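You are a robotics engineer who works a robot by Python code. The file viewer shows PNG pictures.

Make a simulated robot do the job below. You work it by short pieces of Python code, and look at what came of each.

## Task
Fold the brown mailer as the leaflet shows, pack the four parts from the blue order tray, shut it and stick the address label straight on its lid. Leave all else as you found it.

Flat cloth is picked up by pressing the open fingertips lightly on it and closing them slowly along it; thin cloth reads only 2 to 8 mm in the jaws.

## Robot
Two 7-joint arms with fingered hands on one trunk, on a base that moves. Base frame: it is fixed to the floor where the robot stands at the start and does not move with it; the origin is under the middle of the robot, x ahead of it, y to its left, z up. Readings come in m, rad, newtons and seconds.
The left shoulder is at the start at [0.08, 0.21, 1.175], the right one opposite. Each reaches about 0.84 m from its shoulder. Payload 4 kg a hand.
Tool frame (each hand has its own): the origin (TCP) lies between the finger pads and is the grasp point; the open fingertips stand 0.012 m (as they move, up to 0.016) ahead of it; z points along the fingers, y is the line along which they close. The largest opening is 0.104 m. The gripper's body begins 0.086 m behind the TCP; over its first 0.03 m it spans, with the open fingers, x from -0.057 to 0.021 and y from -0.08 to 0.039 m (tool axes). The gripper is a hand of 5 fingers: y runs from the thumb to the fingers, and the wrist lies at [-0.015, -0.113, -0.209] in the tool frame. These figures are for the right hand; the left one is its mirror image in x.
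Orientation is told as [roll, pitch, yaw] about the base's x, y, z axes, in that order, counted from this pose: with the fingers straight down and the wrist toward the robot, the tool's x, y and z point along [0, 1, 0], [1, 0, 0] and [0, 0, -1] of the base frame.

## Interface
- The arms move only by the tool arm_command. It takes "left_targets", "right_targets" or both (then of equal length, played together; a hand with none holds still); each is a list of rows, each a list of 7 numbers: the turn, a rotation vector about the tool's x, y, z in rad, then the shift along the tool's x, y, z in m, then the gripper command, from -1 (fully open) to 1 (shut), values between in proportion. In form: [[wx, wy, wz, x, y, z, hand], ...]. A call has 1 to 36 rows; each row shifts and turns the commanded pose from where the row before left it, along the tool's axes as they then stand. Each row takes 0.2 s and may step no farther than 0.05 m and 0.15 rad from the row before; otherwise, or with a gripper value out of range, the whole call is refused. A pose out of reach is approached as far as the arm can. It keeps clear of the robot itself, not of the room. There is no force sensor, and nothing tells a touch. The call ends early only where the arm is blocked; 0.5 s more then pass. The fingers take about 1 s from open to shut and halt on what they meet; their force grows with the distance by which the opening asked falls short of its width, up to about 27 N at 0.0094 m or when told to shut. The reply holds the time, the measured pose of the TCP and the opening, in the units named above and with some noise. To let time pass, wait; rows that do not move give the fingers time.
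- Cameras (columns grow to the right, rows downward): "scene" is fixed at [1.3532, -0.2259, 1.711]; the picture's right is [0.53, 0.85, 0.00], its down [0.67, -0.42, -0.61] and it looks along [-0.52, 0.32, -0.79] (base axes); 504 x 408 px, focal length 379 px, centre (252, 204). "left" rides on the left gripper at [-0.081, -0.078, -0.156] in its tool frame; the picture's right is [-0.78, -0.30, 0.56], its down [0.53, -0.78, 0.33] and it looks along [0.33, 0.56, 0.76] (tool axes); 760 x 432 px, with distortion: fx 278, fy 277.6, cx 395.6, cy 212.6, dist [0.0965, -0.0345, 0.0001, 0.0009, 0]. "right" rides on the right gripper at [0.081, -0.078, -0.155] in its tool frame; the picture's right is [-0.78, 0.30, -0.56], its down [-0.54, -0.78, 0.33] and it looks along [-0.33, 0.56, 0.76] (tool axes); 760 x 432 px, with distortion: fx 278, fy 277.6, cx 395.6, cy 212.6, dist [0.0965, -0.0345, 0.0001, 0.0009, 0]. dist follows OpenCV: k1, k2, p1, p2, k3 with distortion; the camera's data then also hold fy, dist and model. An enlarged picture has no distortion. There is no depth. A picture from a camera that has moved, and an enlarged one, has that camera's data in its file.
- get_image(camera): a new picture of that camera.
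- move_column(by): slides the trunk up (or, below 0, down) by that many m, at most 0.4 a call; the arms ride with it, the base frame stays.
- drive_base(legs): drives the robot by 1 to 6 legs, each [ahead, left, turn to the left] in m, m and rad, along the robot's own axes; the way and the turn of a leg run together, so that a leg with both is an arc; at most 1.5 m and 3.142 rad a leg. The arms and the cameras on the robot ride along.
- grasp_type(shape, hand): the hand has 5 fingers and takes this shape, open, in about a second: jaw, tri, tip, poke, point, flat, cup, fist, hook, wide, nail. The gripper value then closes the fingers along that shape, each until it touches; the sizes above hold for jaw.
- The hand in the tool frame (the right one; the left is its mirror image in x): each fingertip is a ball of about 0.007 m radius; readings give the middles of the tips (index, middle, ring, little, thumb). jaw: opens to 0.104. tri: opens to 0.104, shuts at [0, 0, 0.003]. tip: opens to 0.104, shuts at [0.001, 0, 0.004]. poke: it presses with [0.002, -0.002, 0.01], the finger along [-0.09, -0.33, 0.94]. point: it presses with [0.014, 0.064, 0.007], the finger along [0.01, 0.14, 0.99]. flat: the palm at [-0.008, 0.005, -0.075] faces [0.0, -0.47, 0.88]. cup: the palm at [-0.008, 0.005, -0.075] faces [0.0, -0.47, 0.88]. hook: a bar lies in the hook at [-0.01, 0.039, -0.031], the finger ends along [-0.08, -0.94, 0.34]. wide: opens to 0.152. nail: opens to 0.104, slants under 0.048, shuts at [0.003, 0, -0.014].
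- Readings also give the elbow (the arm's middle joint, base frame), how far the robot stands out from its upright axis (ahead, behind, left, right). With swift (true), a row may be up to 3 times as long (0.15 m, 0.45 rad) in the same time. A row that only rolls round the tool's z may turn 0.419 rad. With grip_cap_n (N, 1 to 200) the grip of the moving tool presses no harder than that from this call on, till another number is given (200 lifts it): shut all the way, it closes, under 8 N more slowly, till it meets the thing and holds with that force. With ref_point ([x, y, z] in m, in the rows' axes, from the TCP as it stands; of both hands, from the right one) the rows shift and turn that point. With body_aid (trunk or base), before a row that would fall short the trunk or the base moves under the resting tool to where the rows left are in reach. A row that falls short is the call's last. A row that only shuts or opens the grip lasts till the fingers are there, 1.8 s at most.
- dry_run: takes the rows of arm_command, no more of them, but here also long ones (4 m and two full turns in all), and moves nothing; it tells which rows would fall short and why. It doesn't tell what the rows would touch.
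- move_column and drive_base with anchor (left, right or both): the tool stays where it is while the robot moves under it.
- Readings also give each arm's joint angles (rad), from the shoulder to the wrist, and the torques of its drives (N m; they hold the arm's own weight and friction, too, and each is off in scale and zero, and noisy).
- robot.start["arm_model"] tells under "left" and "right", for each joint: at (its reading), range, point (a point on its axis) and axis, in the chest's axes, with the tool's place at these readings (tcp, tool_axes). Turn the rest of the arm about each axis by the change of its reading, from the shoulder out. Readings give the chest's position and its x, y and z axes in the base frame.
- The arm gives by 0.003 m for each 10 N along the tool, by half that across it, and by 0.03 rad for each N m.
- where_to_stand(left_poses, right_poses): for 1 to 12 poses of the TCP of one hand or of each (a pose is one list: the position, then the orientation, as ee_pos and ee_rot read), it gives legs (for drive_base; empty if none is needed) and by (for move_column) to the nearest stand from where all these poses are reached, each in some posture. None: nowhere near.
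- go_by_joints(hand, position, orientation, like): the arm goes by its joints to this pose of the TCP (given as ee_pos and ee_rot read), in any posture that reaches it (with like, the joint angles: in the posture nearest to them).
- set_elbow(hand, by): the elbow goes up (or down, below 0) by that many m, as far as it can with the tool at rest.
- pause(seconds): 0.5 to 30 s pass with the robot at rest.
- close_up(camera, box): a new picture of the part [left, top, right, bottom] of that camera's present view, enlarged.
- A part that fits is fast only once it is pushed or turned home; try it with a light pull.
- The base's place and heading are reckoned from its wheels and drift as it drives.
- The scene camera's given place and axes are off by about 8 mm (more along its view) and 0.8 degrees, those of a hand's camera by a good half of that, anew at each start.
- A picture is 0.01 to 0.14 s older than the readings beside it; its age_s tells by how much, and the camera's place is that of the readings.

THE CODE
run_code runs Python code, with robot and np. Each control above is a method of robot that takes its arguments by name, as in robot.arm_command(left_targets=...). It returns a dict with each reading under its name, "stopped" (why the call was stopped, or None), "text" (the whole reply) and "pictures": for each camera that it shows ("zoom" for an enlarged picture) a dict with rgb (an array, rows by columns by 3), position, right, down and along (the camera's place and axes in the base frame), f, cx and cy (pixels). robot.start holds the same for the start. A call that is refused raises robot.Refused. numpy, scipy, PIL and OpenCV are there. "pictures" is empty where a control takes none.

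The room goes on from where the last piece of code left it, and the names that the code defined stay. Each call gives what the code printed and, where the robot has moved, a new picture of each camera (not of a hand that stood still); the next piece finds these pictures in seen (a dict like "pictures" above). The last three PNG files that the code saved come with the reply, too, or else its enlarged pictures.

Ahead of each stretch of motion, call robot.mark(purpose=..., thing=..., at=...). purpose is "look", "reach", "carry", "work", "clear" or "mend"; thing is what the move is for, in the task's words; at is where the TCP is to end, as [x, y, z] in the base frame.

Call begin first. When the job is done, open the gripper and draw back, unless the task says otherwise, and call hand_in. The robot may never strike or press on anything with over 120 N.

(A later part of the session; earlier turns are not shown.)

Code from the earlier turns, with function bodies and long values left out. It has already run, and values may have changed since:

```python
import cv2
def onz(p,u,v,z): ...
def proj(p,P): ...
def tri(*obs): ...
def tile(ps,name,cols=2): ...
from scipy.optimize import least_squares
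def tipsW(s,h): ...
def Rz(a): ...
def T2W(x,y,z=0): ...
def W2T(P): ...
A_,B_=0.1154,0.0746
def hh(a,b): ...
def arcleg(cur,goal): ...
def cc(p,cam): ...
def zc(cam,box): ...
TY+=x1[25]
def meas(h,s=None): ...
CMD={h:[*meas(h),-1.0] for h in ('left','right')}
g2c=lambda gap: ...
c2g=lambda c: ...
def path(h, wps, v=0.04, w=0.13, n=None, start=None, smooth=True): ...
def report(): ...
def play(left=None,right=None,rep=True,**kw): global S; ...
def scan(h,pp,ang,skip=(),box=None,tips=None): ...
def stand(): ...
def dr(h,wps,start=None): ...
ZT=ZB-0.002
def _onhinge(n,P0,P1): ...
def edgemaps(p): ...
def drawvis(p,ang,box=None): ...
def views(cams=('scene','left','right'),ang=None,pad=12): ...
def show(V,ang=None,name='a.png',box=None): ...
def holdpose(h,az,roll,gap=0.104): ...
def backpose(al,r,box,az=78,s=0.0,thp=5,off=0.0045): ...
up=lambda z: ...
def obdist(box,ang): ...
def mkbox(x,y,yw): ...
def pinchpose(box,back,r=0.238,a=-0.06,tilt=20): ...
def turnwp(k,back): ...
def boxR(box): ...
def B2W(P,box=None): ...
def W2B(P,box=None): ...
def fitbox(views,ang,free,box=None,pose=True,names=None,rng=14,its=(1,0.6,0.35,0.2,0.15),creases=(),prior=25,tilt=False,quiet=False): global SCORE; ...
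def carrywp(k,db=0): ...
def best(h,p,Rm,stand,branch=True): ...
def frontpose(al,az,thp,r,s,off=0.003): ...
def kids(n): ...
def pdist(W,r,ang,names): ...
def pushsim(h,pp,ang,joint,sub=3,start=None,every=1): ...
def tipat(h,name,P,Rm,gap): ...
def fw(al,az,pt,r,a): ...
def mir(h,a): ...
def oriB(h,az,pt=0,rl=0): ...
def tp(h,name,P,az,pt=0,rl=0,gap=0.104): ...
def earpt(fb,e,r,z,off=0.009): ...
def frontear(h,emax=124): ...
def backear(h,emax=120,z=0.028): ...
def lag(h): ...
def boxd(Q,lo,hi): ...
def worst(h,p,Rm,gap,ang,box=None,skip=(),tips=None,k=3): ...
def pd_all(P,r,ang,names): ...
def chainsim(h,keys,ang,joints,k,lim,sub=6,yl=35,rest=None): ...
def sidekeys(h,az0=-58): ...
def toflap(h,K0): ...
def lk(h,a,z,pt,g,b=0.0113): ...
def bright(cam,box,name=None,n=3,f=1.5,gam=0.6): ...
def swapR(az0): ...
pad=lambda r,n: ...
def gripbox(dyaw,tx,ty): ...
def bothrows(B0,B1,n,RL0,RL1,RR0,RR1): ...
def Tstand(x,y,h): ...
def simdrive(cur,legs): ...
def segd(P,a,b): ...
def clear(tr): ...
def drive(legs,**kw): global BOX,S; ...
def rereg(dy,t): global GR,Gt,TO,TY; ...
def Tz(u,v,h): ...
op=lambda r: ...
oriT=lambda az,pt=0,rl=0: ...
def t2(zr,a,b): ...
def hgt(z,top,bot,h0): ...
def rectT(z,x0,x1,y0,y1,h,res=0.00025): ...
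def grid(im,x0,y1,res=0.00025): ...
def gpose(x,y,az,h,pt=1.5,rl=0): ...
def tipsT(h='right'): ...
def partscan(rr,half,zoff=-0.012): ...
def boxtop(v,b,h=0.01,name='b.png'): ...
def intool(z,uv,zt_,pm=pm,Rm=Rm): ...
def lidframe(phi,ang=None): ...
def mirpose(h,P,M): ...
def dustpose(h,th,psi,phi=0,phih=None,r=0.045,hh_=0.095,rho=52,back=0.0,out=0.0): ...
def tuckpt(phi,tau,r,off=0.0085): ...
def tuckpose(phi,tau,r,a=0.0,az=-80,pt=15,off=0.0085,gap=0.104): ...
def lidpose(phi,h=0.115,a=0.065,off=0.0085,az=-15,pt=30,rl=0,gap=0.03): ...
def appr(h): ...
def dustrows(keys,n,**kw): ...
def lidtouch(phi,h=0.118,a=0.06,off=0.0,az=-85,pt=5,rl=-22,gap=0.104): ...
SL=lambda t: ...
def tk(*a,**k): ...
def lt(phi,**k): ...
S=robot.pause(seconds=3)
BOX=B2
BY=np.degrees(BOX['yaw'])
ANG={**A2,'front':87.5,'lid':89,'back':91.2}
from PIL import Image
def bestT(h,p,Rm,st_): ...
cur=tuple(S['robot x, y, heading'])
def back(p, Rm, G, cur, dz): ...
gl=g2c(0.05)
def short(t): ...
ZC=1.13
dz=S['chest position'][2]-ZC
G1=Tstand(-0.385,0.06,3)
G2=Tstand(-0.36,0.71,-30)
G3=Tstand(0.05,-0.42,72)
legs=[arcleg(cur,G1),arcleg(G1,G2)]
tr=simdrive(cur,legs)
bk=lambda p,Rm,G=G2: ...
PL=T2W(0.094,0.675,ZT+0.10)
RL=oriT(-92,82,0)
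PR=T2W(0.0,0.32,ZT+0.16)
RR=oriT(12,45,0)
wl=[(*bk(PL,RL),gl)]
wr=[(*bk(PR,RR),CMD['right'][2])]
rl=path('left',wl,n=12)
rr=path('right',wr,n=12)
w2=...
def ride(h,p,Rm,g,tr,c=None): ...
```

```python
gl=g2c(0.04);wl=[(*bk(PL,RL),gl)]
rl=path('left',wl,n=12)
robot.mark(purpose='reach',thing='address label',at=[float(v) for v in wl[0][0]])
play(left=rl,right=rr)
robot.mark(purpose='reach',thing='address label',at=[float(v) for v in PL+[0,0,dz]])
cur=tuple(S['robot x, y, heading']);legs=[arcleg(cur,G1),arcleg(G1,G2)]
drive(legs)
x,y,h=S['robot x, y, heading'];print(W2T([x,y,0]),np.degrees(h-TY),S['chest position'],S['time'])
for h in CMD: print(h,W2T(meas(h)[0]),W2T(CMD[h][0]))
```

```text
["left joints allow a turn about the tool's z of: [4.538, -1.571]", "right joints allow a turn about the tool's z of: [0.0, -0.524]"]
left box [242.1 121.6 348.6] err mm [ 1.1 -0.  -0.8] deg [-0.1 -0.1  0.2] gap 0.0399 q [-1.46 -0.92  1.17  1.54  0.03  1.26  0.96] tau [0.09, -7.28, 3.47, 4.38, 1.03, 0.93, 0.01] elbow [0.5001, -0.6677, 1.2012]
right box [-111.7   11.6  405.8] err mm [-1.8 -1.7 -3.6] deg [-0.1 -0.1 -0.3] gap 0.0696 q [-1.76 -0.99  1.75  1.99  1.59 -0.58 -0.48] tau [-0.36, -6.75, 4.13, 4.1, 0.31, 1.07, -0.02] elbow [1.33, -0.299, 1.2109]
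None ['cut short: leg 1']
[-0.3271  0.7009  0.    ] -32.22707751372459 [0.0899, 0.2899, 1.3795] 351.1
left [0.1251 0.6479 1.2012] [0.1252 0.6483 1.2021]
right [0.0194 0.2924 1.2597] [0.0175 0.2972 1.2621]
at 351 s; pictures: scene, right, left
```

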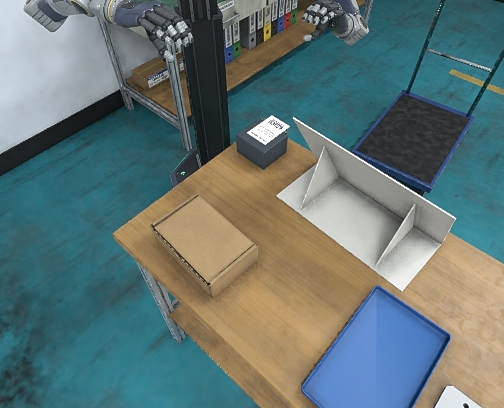

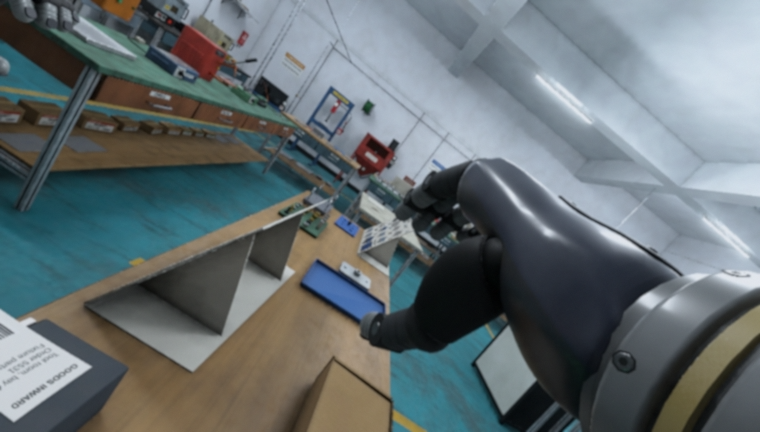

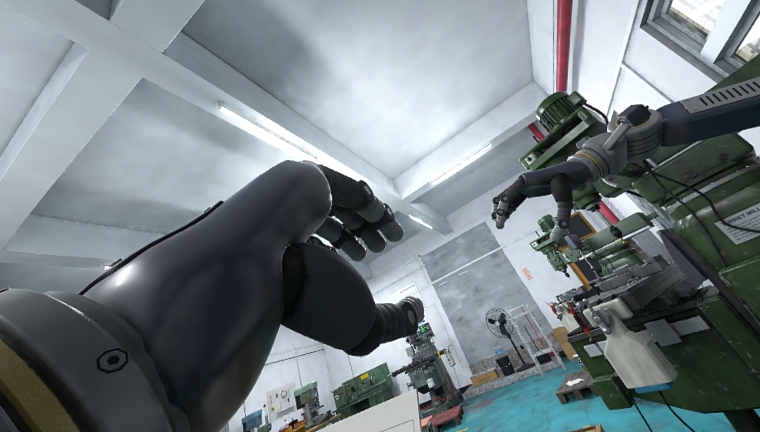

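```python
print(S['text'])
zs=zc('scene',[120,0,380,200])
im=zs['rgb'].copy()
for h in ('left','right'):
    for t in tipsW(S,h):
        u,v=proj(zs,t);cv2.circle(im,(int(u),int(v)),3,(255,0,0),-1)
Image.fromarray(im).resize((im.shape[1]*2,im.shape[0]*2)).save('a.png')
pr=cc(robot.get_image(camera='right')['pictures']['right'],'right')
im=pr['rgb'].copy()
for P in [T2W(0.052,0.4805,ZT+0.072),T2W(0.1285,0.478,ZT+0.072),T2W(0.133,0.592,ZT+0.072)]+[B2W([a,b,0.071]) for a in (-A_,A_) for b in (-B_,B_)]+[T2W(x,y,ZT) for x in np.arange(0,1.2,0.1) for y in (0,0.62)]:
    u,v=proj(pr,P)
    if abs(u)<3000: cv2.circle(im,(int(u),int(v)),2,(255,0,0),-1)
Image.fromarray(im).resize((1520,864)).save('b.png')
```

```text
time: 351.1
left_ee_pos: [0.5296, 0.4052, 1.2012]
left_ee_rot: [-0.011, -1.428, -1.265]
left_finger_gap: 0.0399
left_shape: jaw
left_fingertips: [[-0.0054, 0.027, 0.004], [0.0108, 0.0272, 0.0036], [0.0265, 0.028, 0.0002], [0.0419, 0.0299, -0.012], [-0.0001, -0.028, 0.0024]]
left_joint angles: [-1.456, -0.92, 1.168, 1.541, 0.03, 1.257, 0.955]
left_joint torques: [0.13, -7.69, 3.1, 4.6, 1.06, 1.03, 0.0]
left_elbow: [0.21, 0.7264, 1.2066]
right_ee_pos: [0.5572, 0.0354, 1.2597]
right_ee_rot: [0.002, -0.786, 0.529]
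right_finger_gap: 0.0696
right_shape: jaw
right_fingertips: [[0.0062, 0.0412, 0.004], [-0.011, 0.0419, 0.0041], [-0.0263, 0.0428, 0.0], [-0.0423, 0.0436, -0.0133], [0.0001, -0.0425, 0.0028]]
right_joint angles: [-1.759, -0.986, 1.752, 1.986, 1.59, -0.576, -0.483]
right_joint torques: [-0.47, -7.12, 4.06, 4.24, 0.34, 1.07, -0.05]
right_elbow: [0.103, -0.1791, 1.2096]
trunk travel left (down, up): [-0.755, 0.085]
robot x, y, heading: [0.0881, 0.294, -0.199]
stands out: [0.566, 0.27, 0.515, 0.534]
chest position: [0.0899, 0.2899, 1.3795]
chest axes: [[0.9805, -0.1967, -0.0019], [0.1967, 0.9805, 0.001], [0.0016, -0.0013, 1.0]]
cut short: leg 1
at 351 s; pictures: a.png, b.png
```

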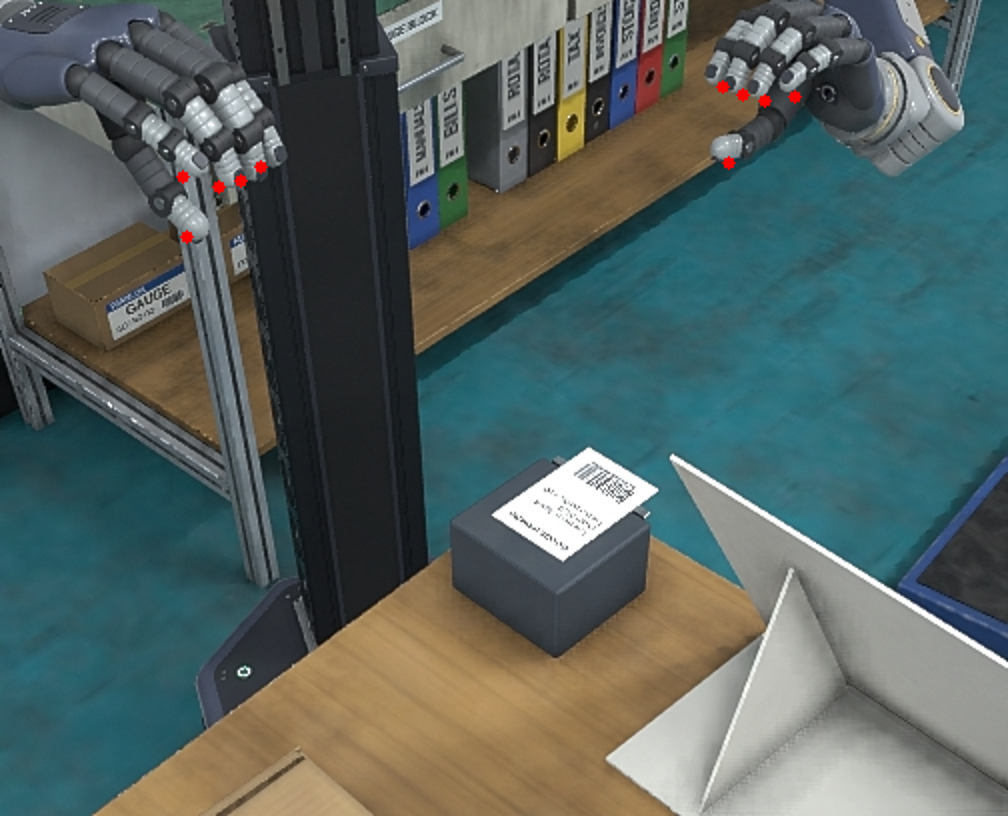

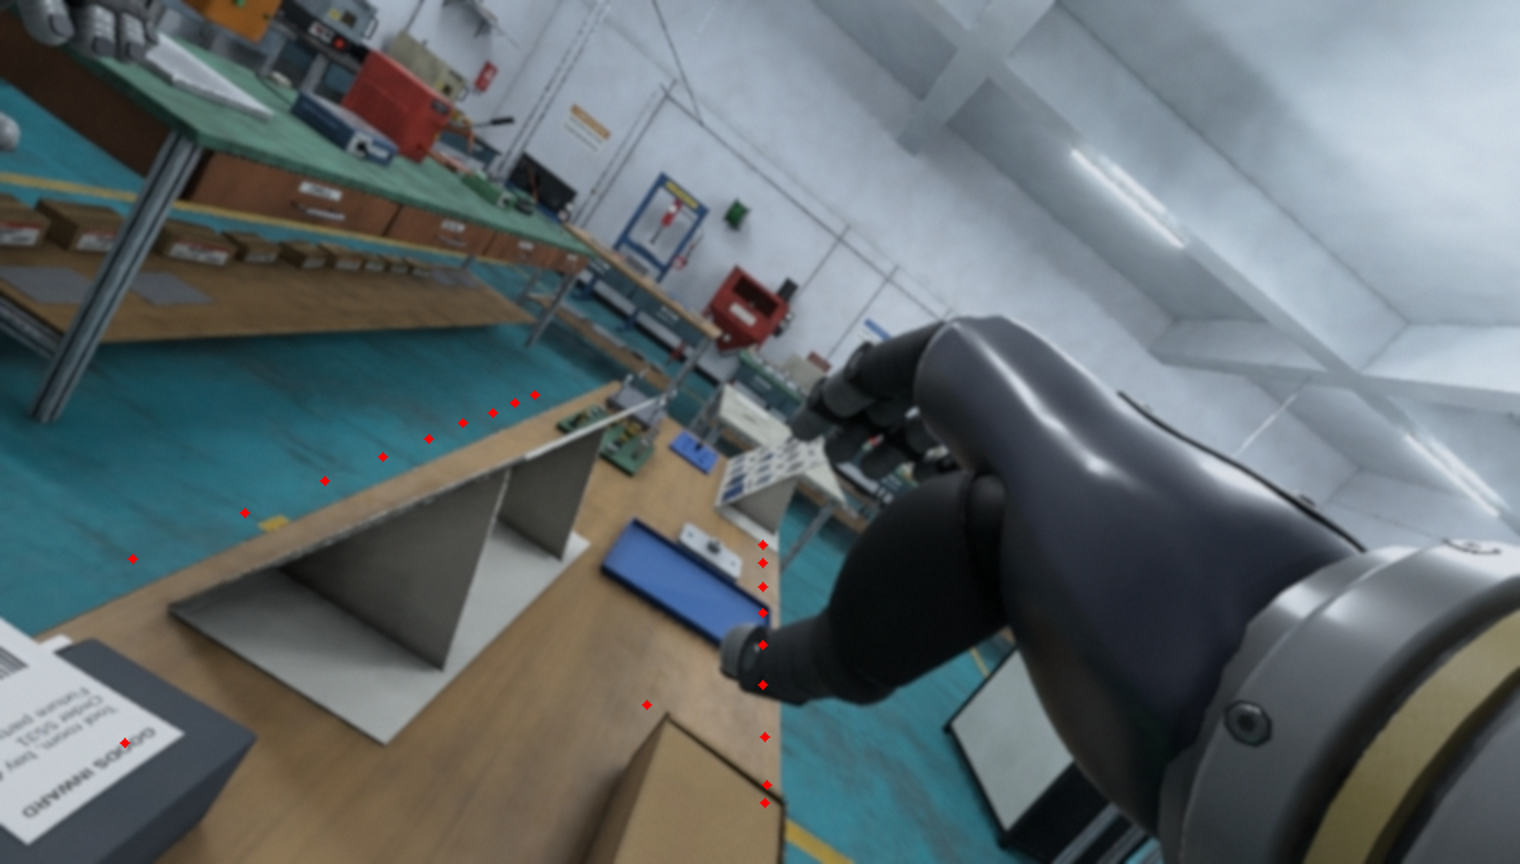

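```python
z1=zc('scene',[226,105,346,215]);z2=zc('right',[0,270,240,432]);z3=zc('scene',[130,180,270,300]);z4=zc('right',[260,320,430,432])
def save2(z,name,k=2): Image.fromarray(z['rgb']).resize((z['rgb'].shape[1]*k,z['rgb'].shape[0]*k),Image.BICUBIC).save(name);print(name,z['rgb'].shape)
save2(z1,'a.png');save2(z2,'b.png')
tile([z3,z4],'c.png');print(z3['rgb'].shape,z4['rgb'].shape)
```

```text
a.png (408, 504, 3)
b.png (434, 760, 3)
(408, 504, 3) (434, 760, 3)
at 351 s; pictures: a.png, b.png, c.png
```

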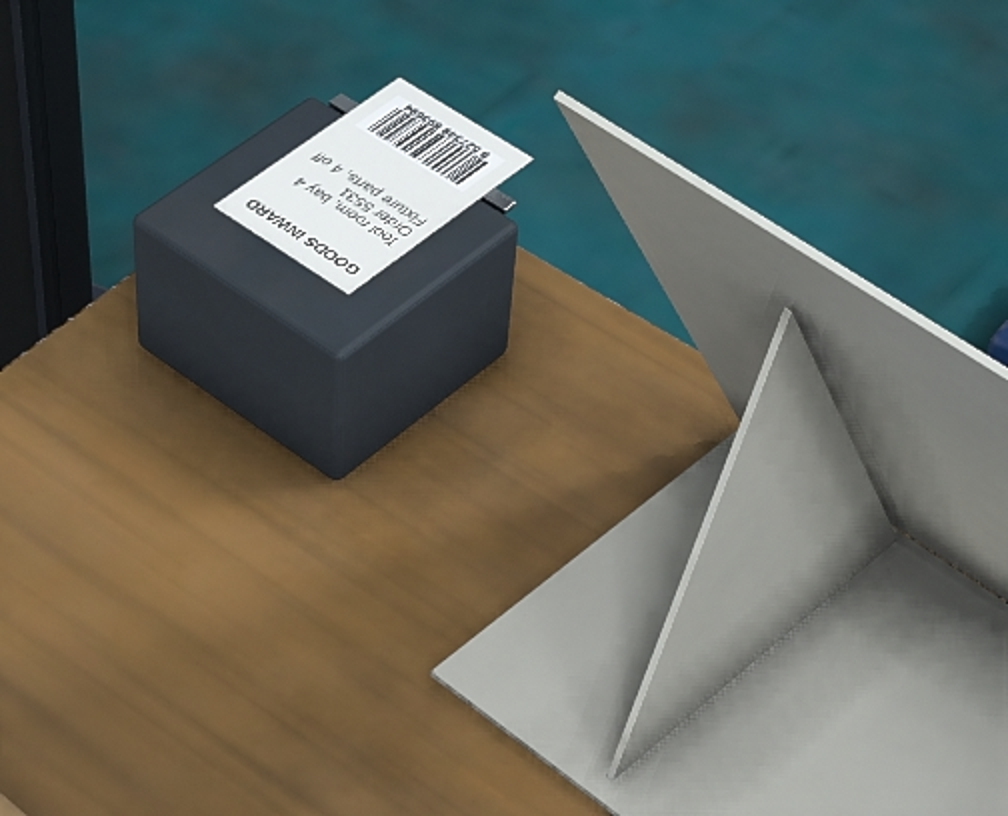

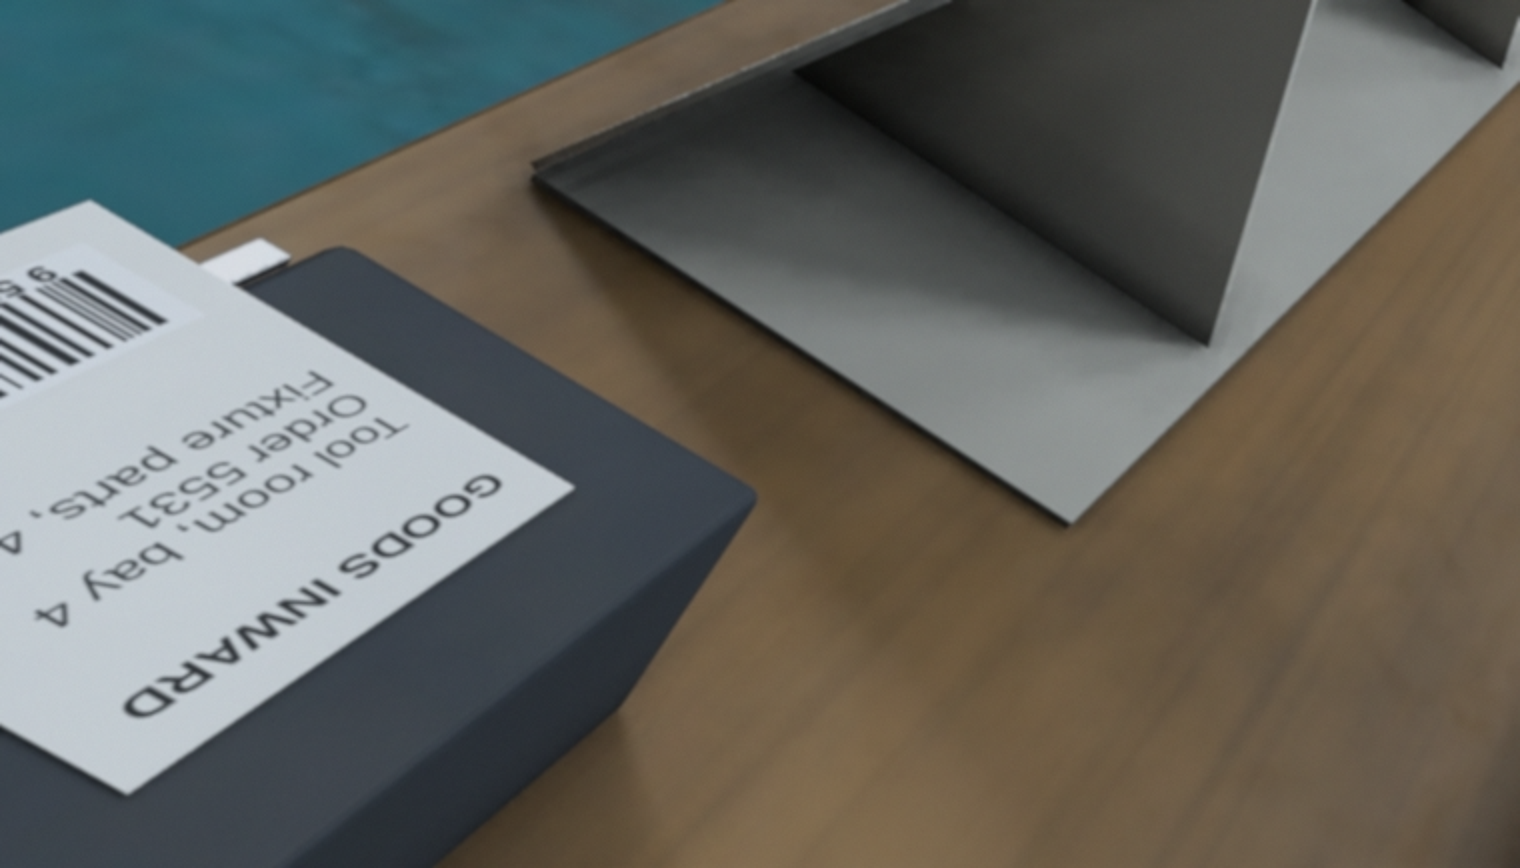

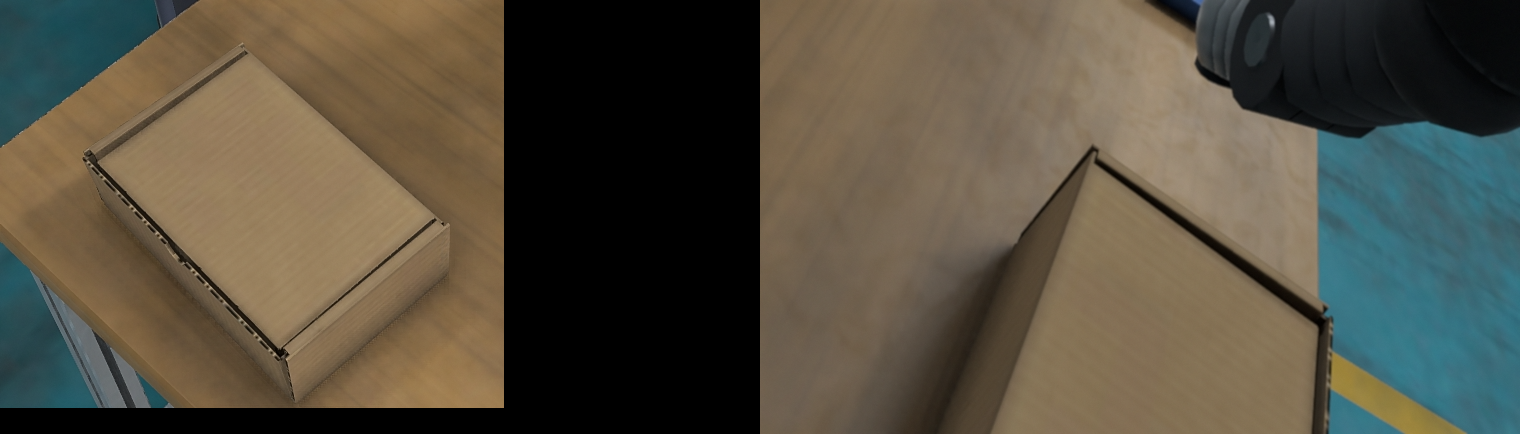

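```python
H2=lambda u,v:(u/2-0.25,v/2-0.25)
C=[(z1,H2(214,206),z2,H2(128,795),None),(z1,H2(350,294),z2,H2(575,488),None),(z1,H2(534,158),z2,H2(91,200),None),
   (z1,H2(337,480),z2,H2(620,708),0.002),(z1,H2(432,673),z2,H2(1070,523),0.004),(z1,H2(611,776),z2,H2(1210,346),0.004),
   (z3,(448,226),z4,(334,147),0.073),(z3,(288,358),z4,(572,318),0.073)]
c0=T2W(0.1,0.5,0)
def resid(x,pr=False):
    o=[]
    for i,(a,pa,b,pb,h) in enumerate(C):
        z=ZT+(x[3] if h is None else h+x[4+i]);P=onz(a,*pa,z);P=Rz(x[2])@(P-c0)+c0+[x[0],x[1],0];Q=onz(b,*pb,z);o+=list((P-Q)[:2]*1000)+[x[4+i]*700]
        if pr: print(i,((P-Q)@Rz(TY)*1000).round(1)[:2],round((z-ZT)*1000,1))
    return o
so=least_squares(resid,np.r_[0,0,0,0.072,[0]*8],x_scale=0.001);print(so.x[:2]@Rz(TY)[:2,:2],np.degrees(so.x[2]),so.x[3]);_=resid(so.x,True)
```

```text
[ 0.012  -0.0121] -2.1216731681621703 0.07617693848974474
0 [0.3 0.7] 76.2
1 [0.2 0.5] 76.2
2 [-0. -0.] 76.2
3 [0.2 1. ] 2.5
4 [-0.6 -1.8] 3.4
5 [-0.8 -1.4] 4.7
6 [-1.2 -1.9] 73.4
7 [1.8 2.8] 73.2
at 351 s; pictures: none, as the robot has not moved
```

```python
def applyreg(dy,t):
    global BOX,BY
    rereg(dy,t);BOX=dict(BOX);BOX['p']=Rz(dy)@BOX['p']+t;BOX['yaw']=BOX['yaw']+dy;BY=np.degrees(BOX['yaw'])
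dy=so.x[2];applyreg(dy,c0+[so.x[0],so.x[1],0]-Rz(dy)@c0)
x,y,h=S['robot x, y, heading'];print(W2T([x,y,0]),np.degrees(h-TY))
ok=True
for h in CMD:
    p=CMD[h][0]-[0,0,0.25];w=worst(h,p,CMD[h][1],c2g(CMD[h][2]),ANG);print(h,W2T(p),w);ok&=w[0][0]>35
if ok:
    robot.mark(purpose='reach',thing='address label',at=[float(v) for v in CMD['left'][0]-[0,0,0.25]])
    z0=S['chest position'][2];S=robot.move_column(by=-0.25)
    for h in CMD: CMD[h][0]=CMD[h][0]-[0,0,0.25]
    print(S['stopped'],S['chest position']);report()
```

```text
[-0.3466  0.6966  0.    ] -30.105404345562416
left [0.1073 0.6608 0.9521] [(54.4, 'disp', 'midtip'), (77.0, 'table', 'thtip'), (106.4, 'leaflet', 'littip')]
right [0.0127 0.3059 1.0121] [(122.3, 'table', 'thtip'), (144.1, 'sideP', 'ringtip'), (146.0, 'rimP', 'ringtip')]
None [0.089, 0.2916, 1.1319]
left box [ 149.3 -519.8   97.5] err mm [-0.6 -0.1 -1.9] deg [0.  0.1 0.4] gap 0.0399 q [-1.46 -0.92  1.17  1.54  0.03  1.26  0.95] tau [-1.37, -6.82, 3.07, 3.92, 0.9, 1.01, -0.1] elbow [0.2103, 0.7243, 0.9573]
right box [ 220.4 -157.3  158.5] err mm [-2.3  2.4 -0.9] deg [ 0.1 -0.  -0.1] gap 0.0696 q [-1.76 -0.98  1.75  1.99  1.59 -0.57 -0.49] tau [-0.46, -6.72, 3.96, 3.69, 0.26, 1.16, -0.06] elbow [0.1032, -0.1758, 0.9606]
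at 355 s; pictures: scene, right, left
```

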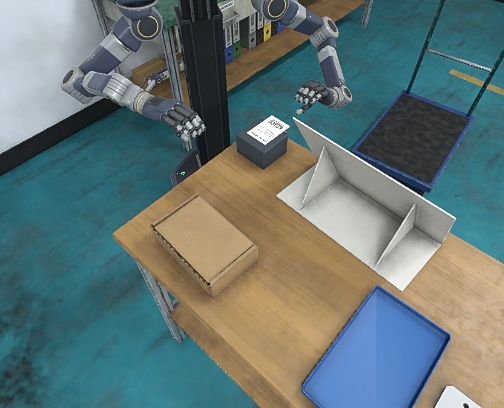

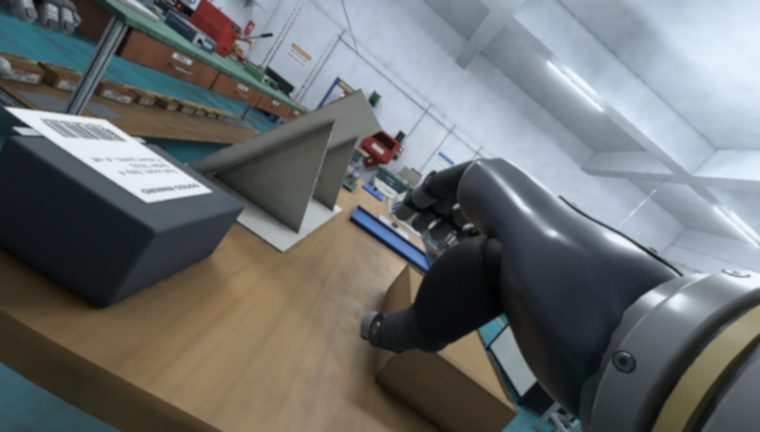

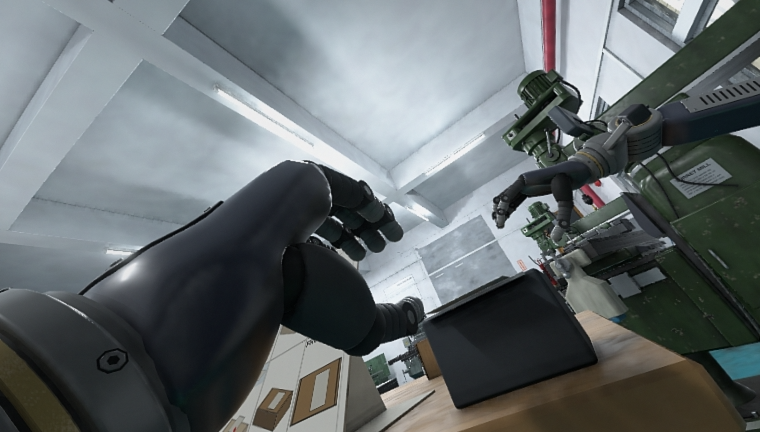

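```python
zL=zc('left',[400,250,560,340]);zR=zc('right',[0,95,240,225]);zS=zc('scene',[230,75,335,160])
save2(zL,'a.png');save2(zR,'b.png');save2(zS,'c.png')
```

```text
a.png (434, 760, 3)
b.png (434, 760, 3)
c.png (408, 504, 3)
at 355 s; pictures: a.png, b.png, c.png
```

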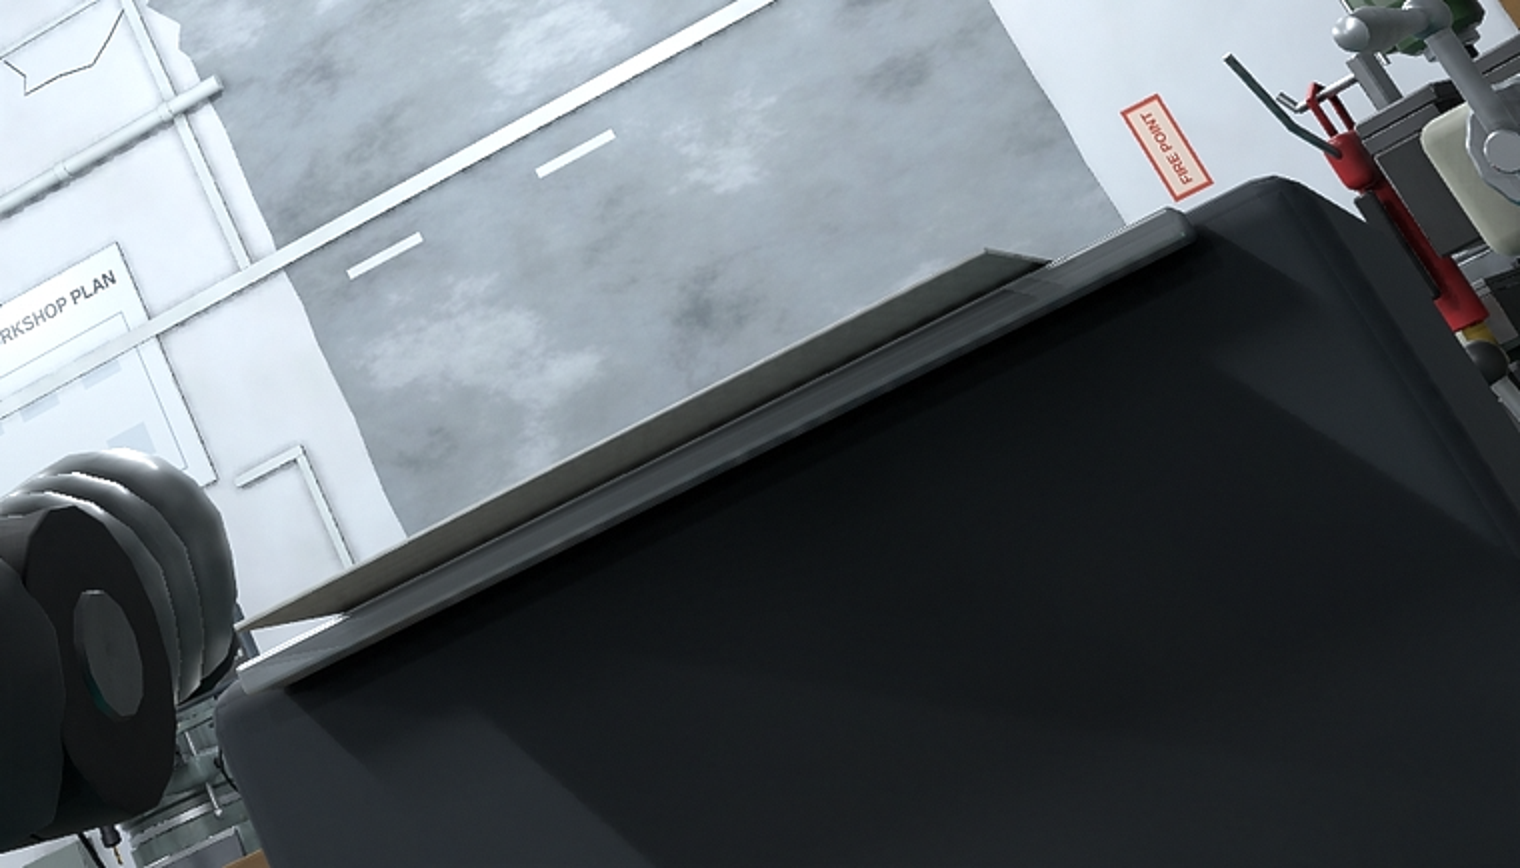

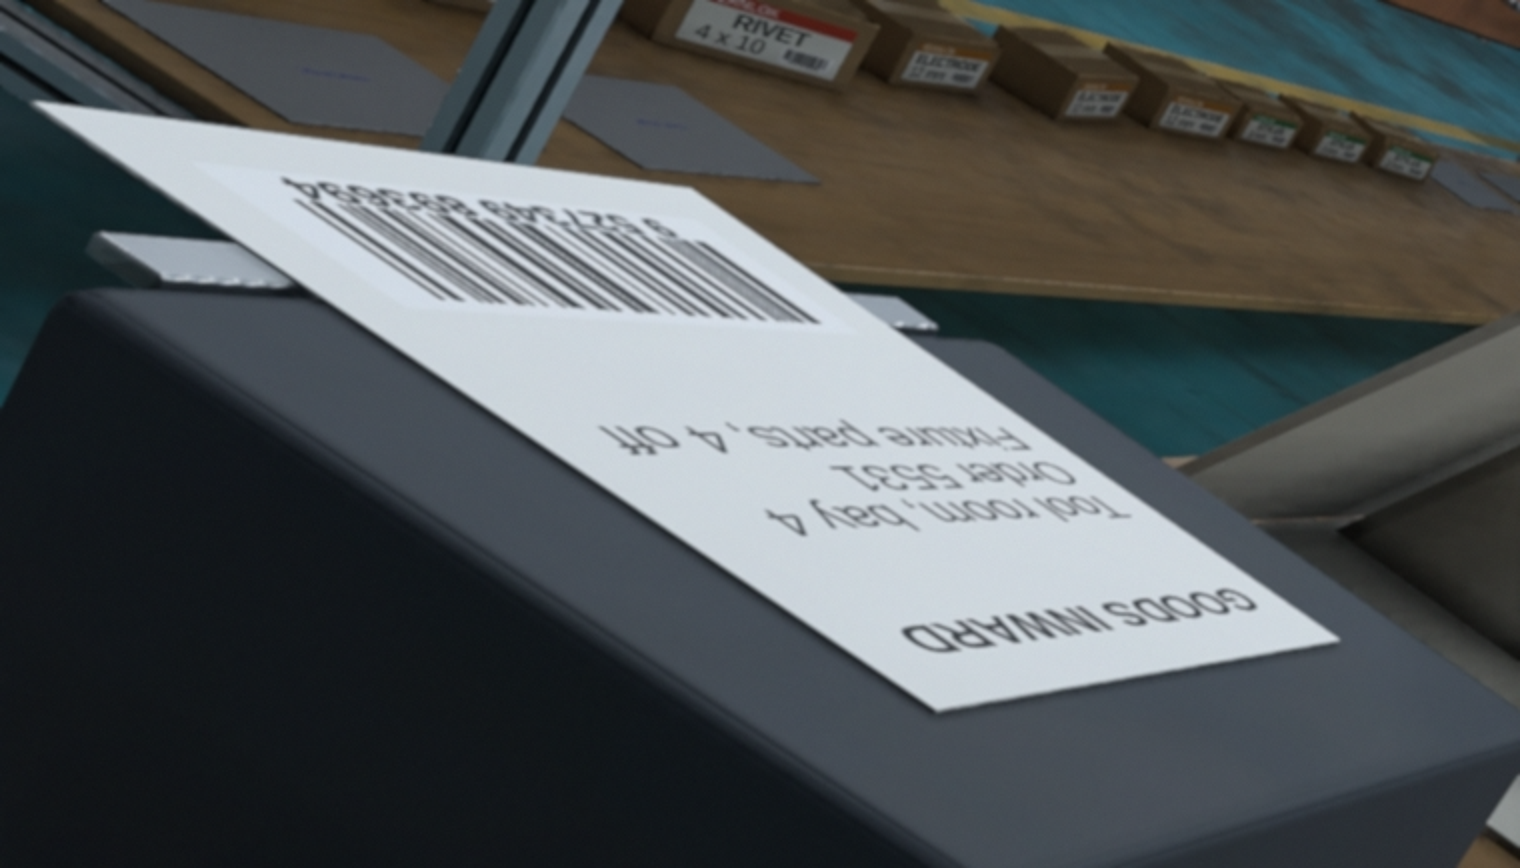

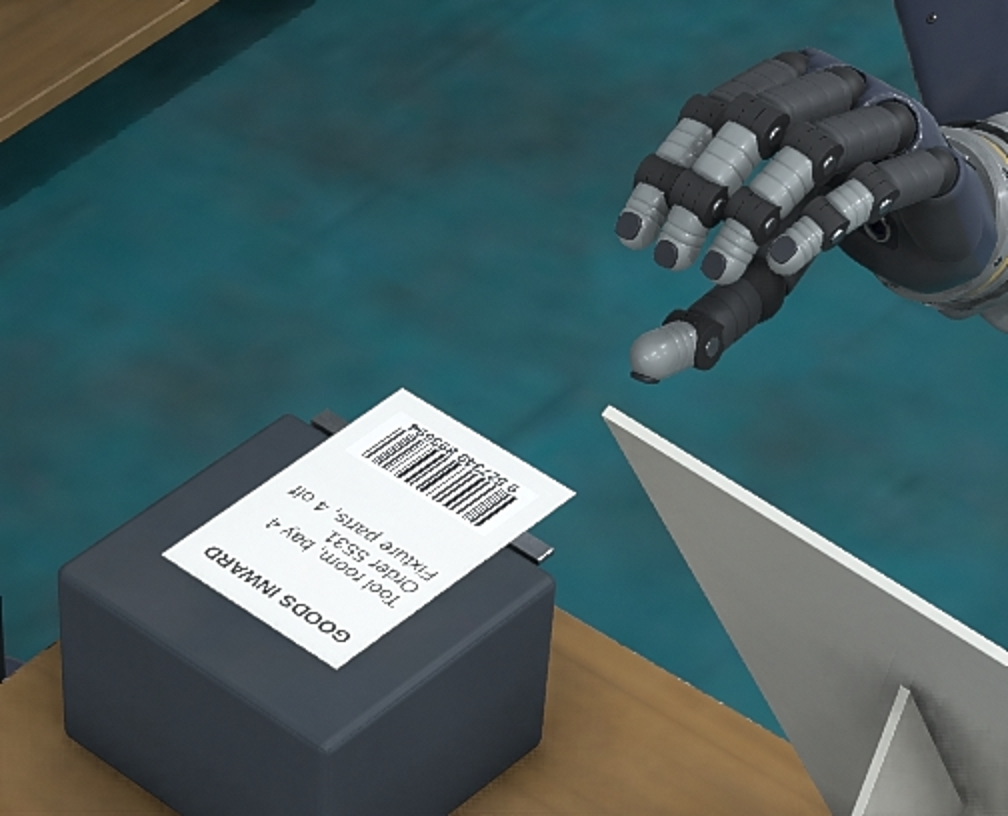

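```python
def tz(P): q=W2T(P);q[...,2]-=ZT;return (q*1000).round(1)
obs={'D(far,-x)':[(zL,*H2(986,249)),(zR,*H2(31,101)),(zS,*H2(402,388))],
     'C(far,+x)':[(zL,*H2(236,628)),(zR,*H2(692,187)),(zS,*H2(577,493))],
     'A(near,-x)':[(zR,*H2(937,712)),(zS,*H2(161,554)),(z2,*H2(128,795))],
     'B(near,+x)':[(zR,*H2(1341,640)),(zS,*H2(340,668)),(z2,*H2(575,488))],
     'bar -x':[(zL,*H2(1172,209)),(zR,*H2(98,232)),(zS,*H2(326,408))]}
LC={}
for n,o in obs.items():
    X,e=tri(*o);LC[n[0]]=X;print(n,tz(X),e,'| first two',tz(tri(*o[:2])[0]),'| 1,3',tz(tri(o[0],o[2])[0]))
print(np.linalg.norm(LC['A']-LC['B']),np.linalg.norm(LC['C']-LC['D']),np.linalg.norm(LC['A']-LC['D']),np.linalg.norm(LC['B']-LC['C']))
d=Rz(TY).T@(LC['A']+LC['B']-LC['C']-LC['D']);print(np.degrees(np.arctan2(d[1],d[0])))
print(tipsT('left'));print(proj(zS,tipsW(S,'left'))*2);print(proj(zL,tipsW(S,'left'))*2)
```

```text
D(far,-x) [ 58.2 591.1  73.7] [0.0013, 0.0016, 0.0017] | first two [ 57.4 588.3  73.8] | 1,3 [ 56.8 594.5  72.8]
C(far,+x) [134.  587.9  74.2] [0.002, 0.0011, 0.0022] | first two [133.  585.8  74.1] | 1,3 [131.8 591.8  72.6]
A(near,-x) [ 55.3 476.6  74.6] [0.0021, 0.0015, 0.0009] | first two [ 54.7 476.5  74.3] | 1,3 [ 58.9 478.   70.4]
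B(near,+x) [131.9 474.6  74.7] [0.0019, 0.0016, 0.0005] | first two [131.5 474.6  74.4] | 1,3 [135.1 475.3  71.6]
bar -x [ 45.5 567.1  72.8] [0.0013, 0.0017, 0.0019] | first two [ 44.6 564.1  72.9] | 1,3 [ 44.2 570.5  71.9]
0.07662023965431641 0.07580830958708314 0.11461275702627115 0.1132991876728577
-91.25691502886211
[[102.3 653.3 124.7]
 [118.5 653.1 124.9]
 [134.3 655.9 126.2]
 [150.1 667.3 129.7]
 [107.8 662.4  70.4]]
[[631.1715 232.4469]
 [670.7638 252.6789]
 [715.5933 265.7949]
 [777.6651 260.5108]
 [646.4362 360.666 ]]
[[ -65.6414 -149.9706]
 [-232.76    -47.2115]
 [-413.8074   32.2272]
 [-670.2947   71.1077]
 [ 101.6911  588.0297]]
at 355 s; pictures: none, as the robot has not moved
```

```python
Pg=T2W(0.0948,0.582,ZT+0.0765);Rg=oriT(-91.3,87,0)
w=[(T2W(0.096,0.622,ZT+0.079),oriT(-91.3,86,0),g2c(0.034),0.025),(Pg,Rg,g2c(0.028),0.012)]
rl=path('left',w);print(len(rl),short(dr('left',rl)));print(worst('left',Pg,Rg,0.028,ANG,skip=('disp',)))
robot.mark(purpose='reach',thing='address label',at=[float(v) for v in Pg])
play(left=rl);print(tipsT('left'),tz(meas('left')[0]))
zL=zc('left',[330,190,530,340]);zR=zc('right',[0,60,140,160]);zS=zc('scene',[240,85,325,155])
save2(zL,'a.png');save2(zR,'b.png');save2(zS,'c.png')
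```

```text
6 every row is in reach
[(39.4, 'table', 'th'), (92.6, 'leaflet', 'lit'), (354.2, 'sideP', 'midtip')]
["left joints allow a turn about the tool's z of: [0.698, -2.443]"]
left box [ 157.3 -440.    72.9] err mm [-0.3  0.3 -2.6] deg [ 0.3 -0.1  0.1] gap 0.0289 q [-1.63 -0.7   1.2   1.45  0.    1.19  0.81] tau [-0.38, -4.92, 2.57, 5.5, 0.81, 0.97, -0.06] elbow [0.2406, 0.6814, 0.908]
right box [ 220.4 -157.1  157.2] err mm [-2.3  2.6 -2.2] deg [-0.   0.1 -0.2] gap 0.0696 q [-1.76 -0.98  1.75  1.98  1.59 -0.57 -0.49] tau [-0.41, -6.66, 4.16, 4.21, 0.31, 1.05, -0.06] elbow [0.1032, -0.1758, 0.9606]
[[ 88.9 577.2  93.7]
 [106.  576.7  95.9]
 [122.1 579.6  96.6]
 [136.8 591.8  98.1]
 [ 95.5 580.4  57. ]] [ 95.1 581.7  73.9]
a.png (434, 760, 3)
b.png (434, 760, 3)
c.png (408, 504, 3)
at 356 s; pictures: scene, left, a.png, b.png, c.png
```

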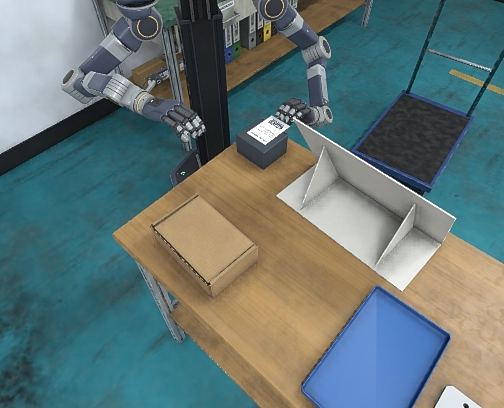

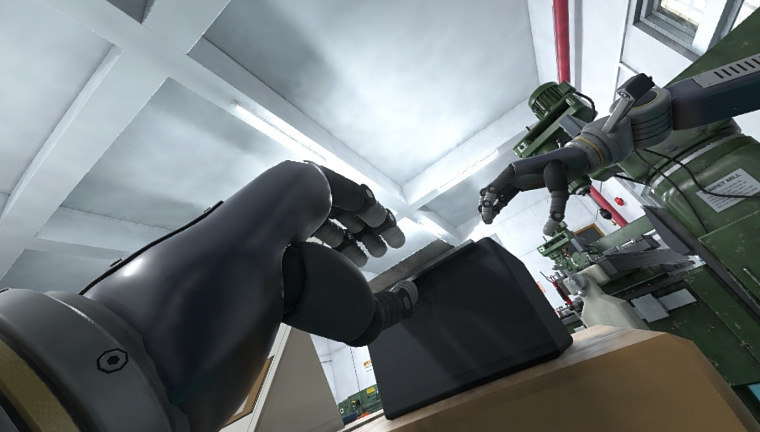

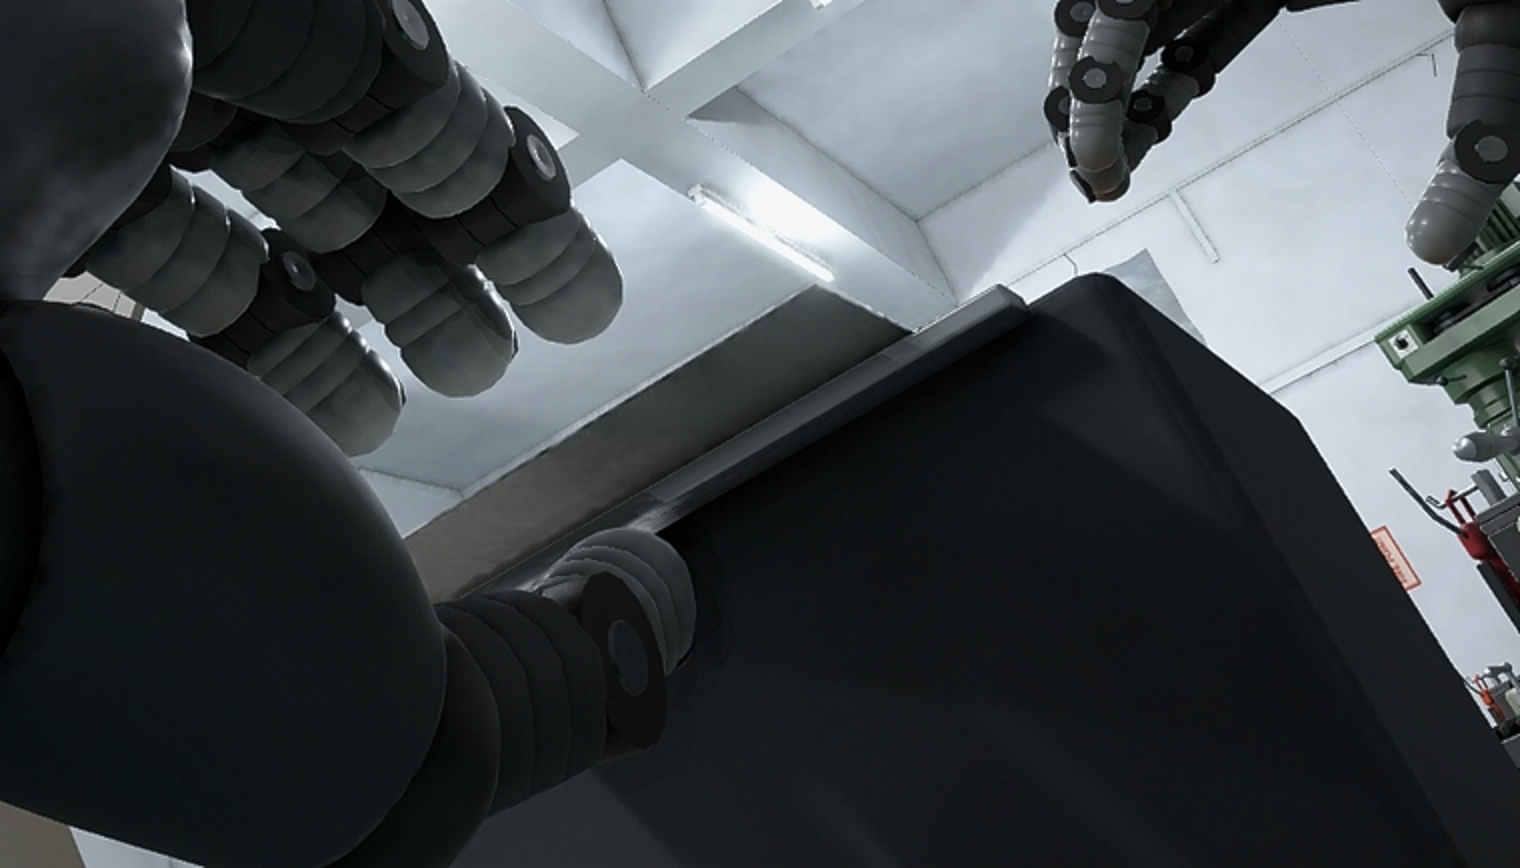

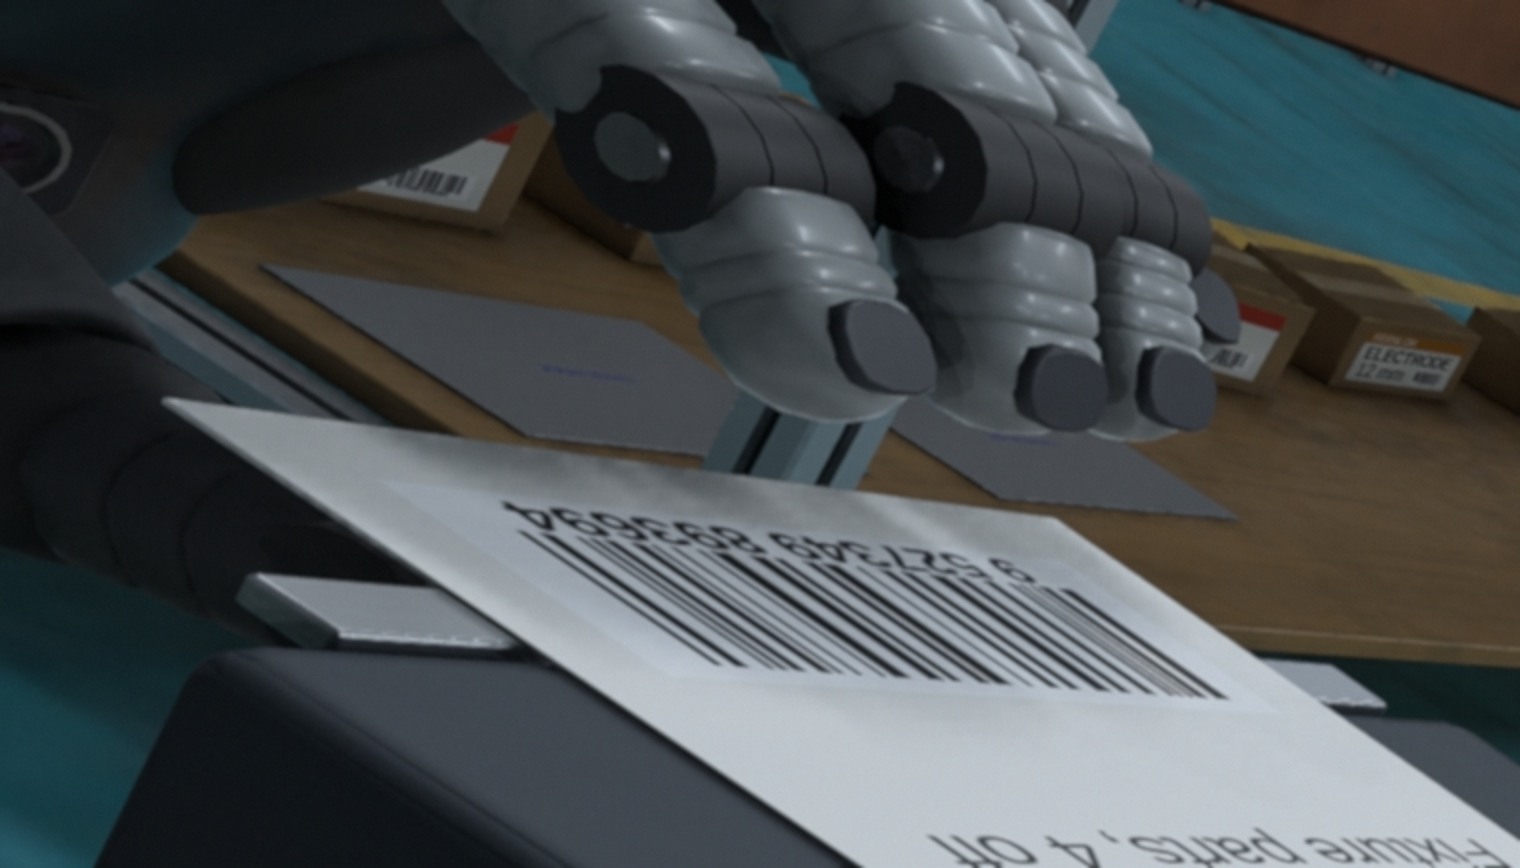

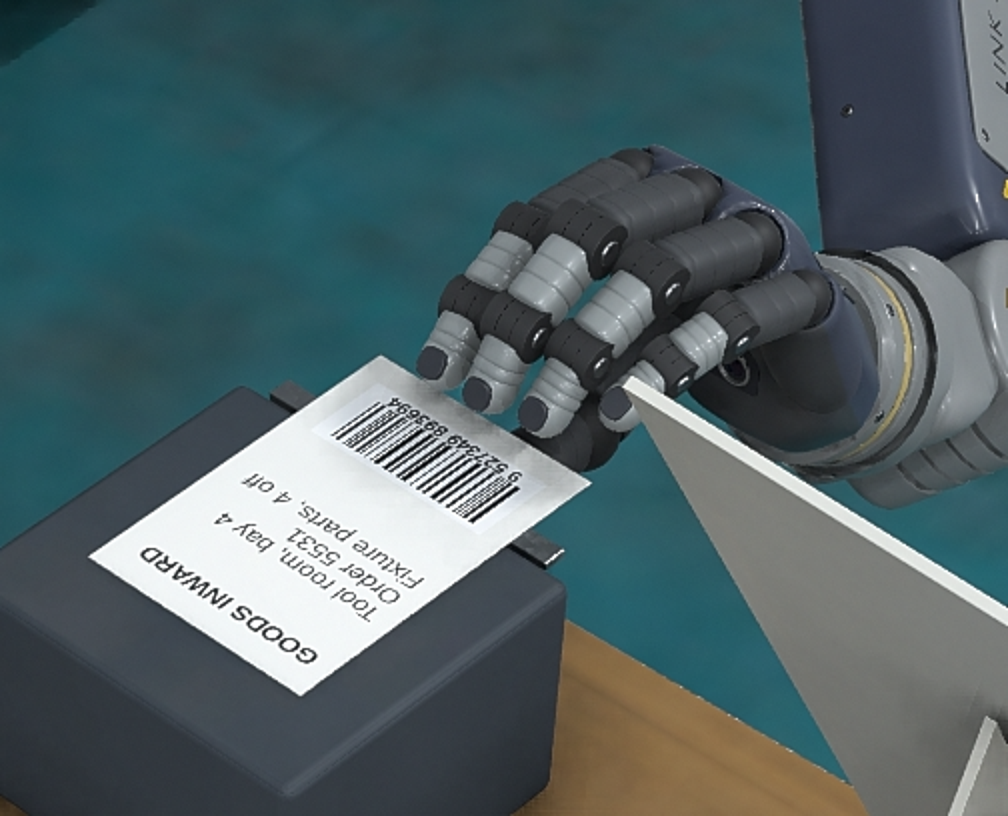

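```python
print(tz(tri((zL,*H2(818,283)),(zR,*H2(163,399)))[0]),tz(tri((zL,*H2(818,283)),(zS,*H2(380,355)))[0]),tz(tri((zL,*H2(1001,285)),(zR,*H2(254,574)))[0]))
robot.mark(purpose='reach',thing='address label',at=[float(v) for v in Pg])
P1=Pg+Rz(TY)@[0,-0.001,-0.0005]
play(left=[(P1,Rg,g2c(0.016)),(P1,Rg,1.0),(P1,Rg,1.0),(P1,Rg,1.0)],grip_cap_n=15)
print(tipsT('left'),S['left_fingertips'])
zL=zc('left',[330,190,530,340]);zR=zc('right',[0,60,240,225]);zS=zc('scene',[240,85,325,155])
tile([zL,zR,zS],'a.png')
```

```text
[ 59.3 589.2  74. ] [ 57.7 594.1  72.6] [ 46.6 564.8  73.2]
["left joints allow a turn about the tool's z of: [0.698, -2.967]"]
left box [ 156.3 -437.9   74.3] err mm [-1.2  1.3 -0.7] deg [-0.2  0.1  0. ] gap 0.0001 q [-1.64 -0.7   1.2   1.45  0.    1.19  0.81] tau [-0.39, -5.32, 2.76, 4.69, 0.65, 0.88, -0.01] elbow [0.2401, 0.6758, 0.9054]
right box [ 220.6 -157.1  157.2] err mm [-2.1  2.6 -2.2] deg [-0.   0.1 -0.2] gap 0.0696 q [-1.76 -0.98  1.75  1.98  1.59 -0.57 -0.49] tau [-0.65, -7.07, 3.98, 4.04, 0.27, 1.08, -0.05] elbow [0.1032, -0.1758, 0.9606]
[[ 89.6 575.9  79.9]
 [106.5 574.7  79. ]
 [124.4 578.7  78.3]
 [139.4 590.2  77.9]
 [ 96.2 576.9  68.5]] [[-0.0063, 0.0048, 0.0036], [0.0107, 0.004, 0.0045], [0.0285, 0.0031, 0.0001], [0.0432, 0.0021, -0.0117], [0.0003, -0.0067, 0.003]]
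at 358 s; pictures: scene, left, a.png
```

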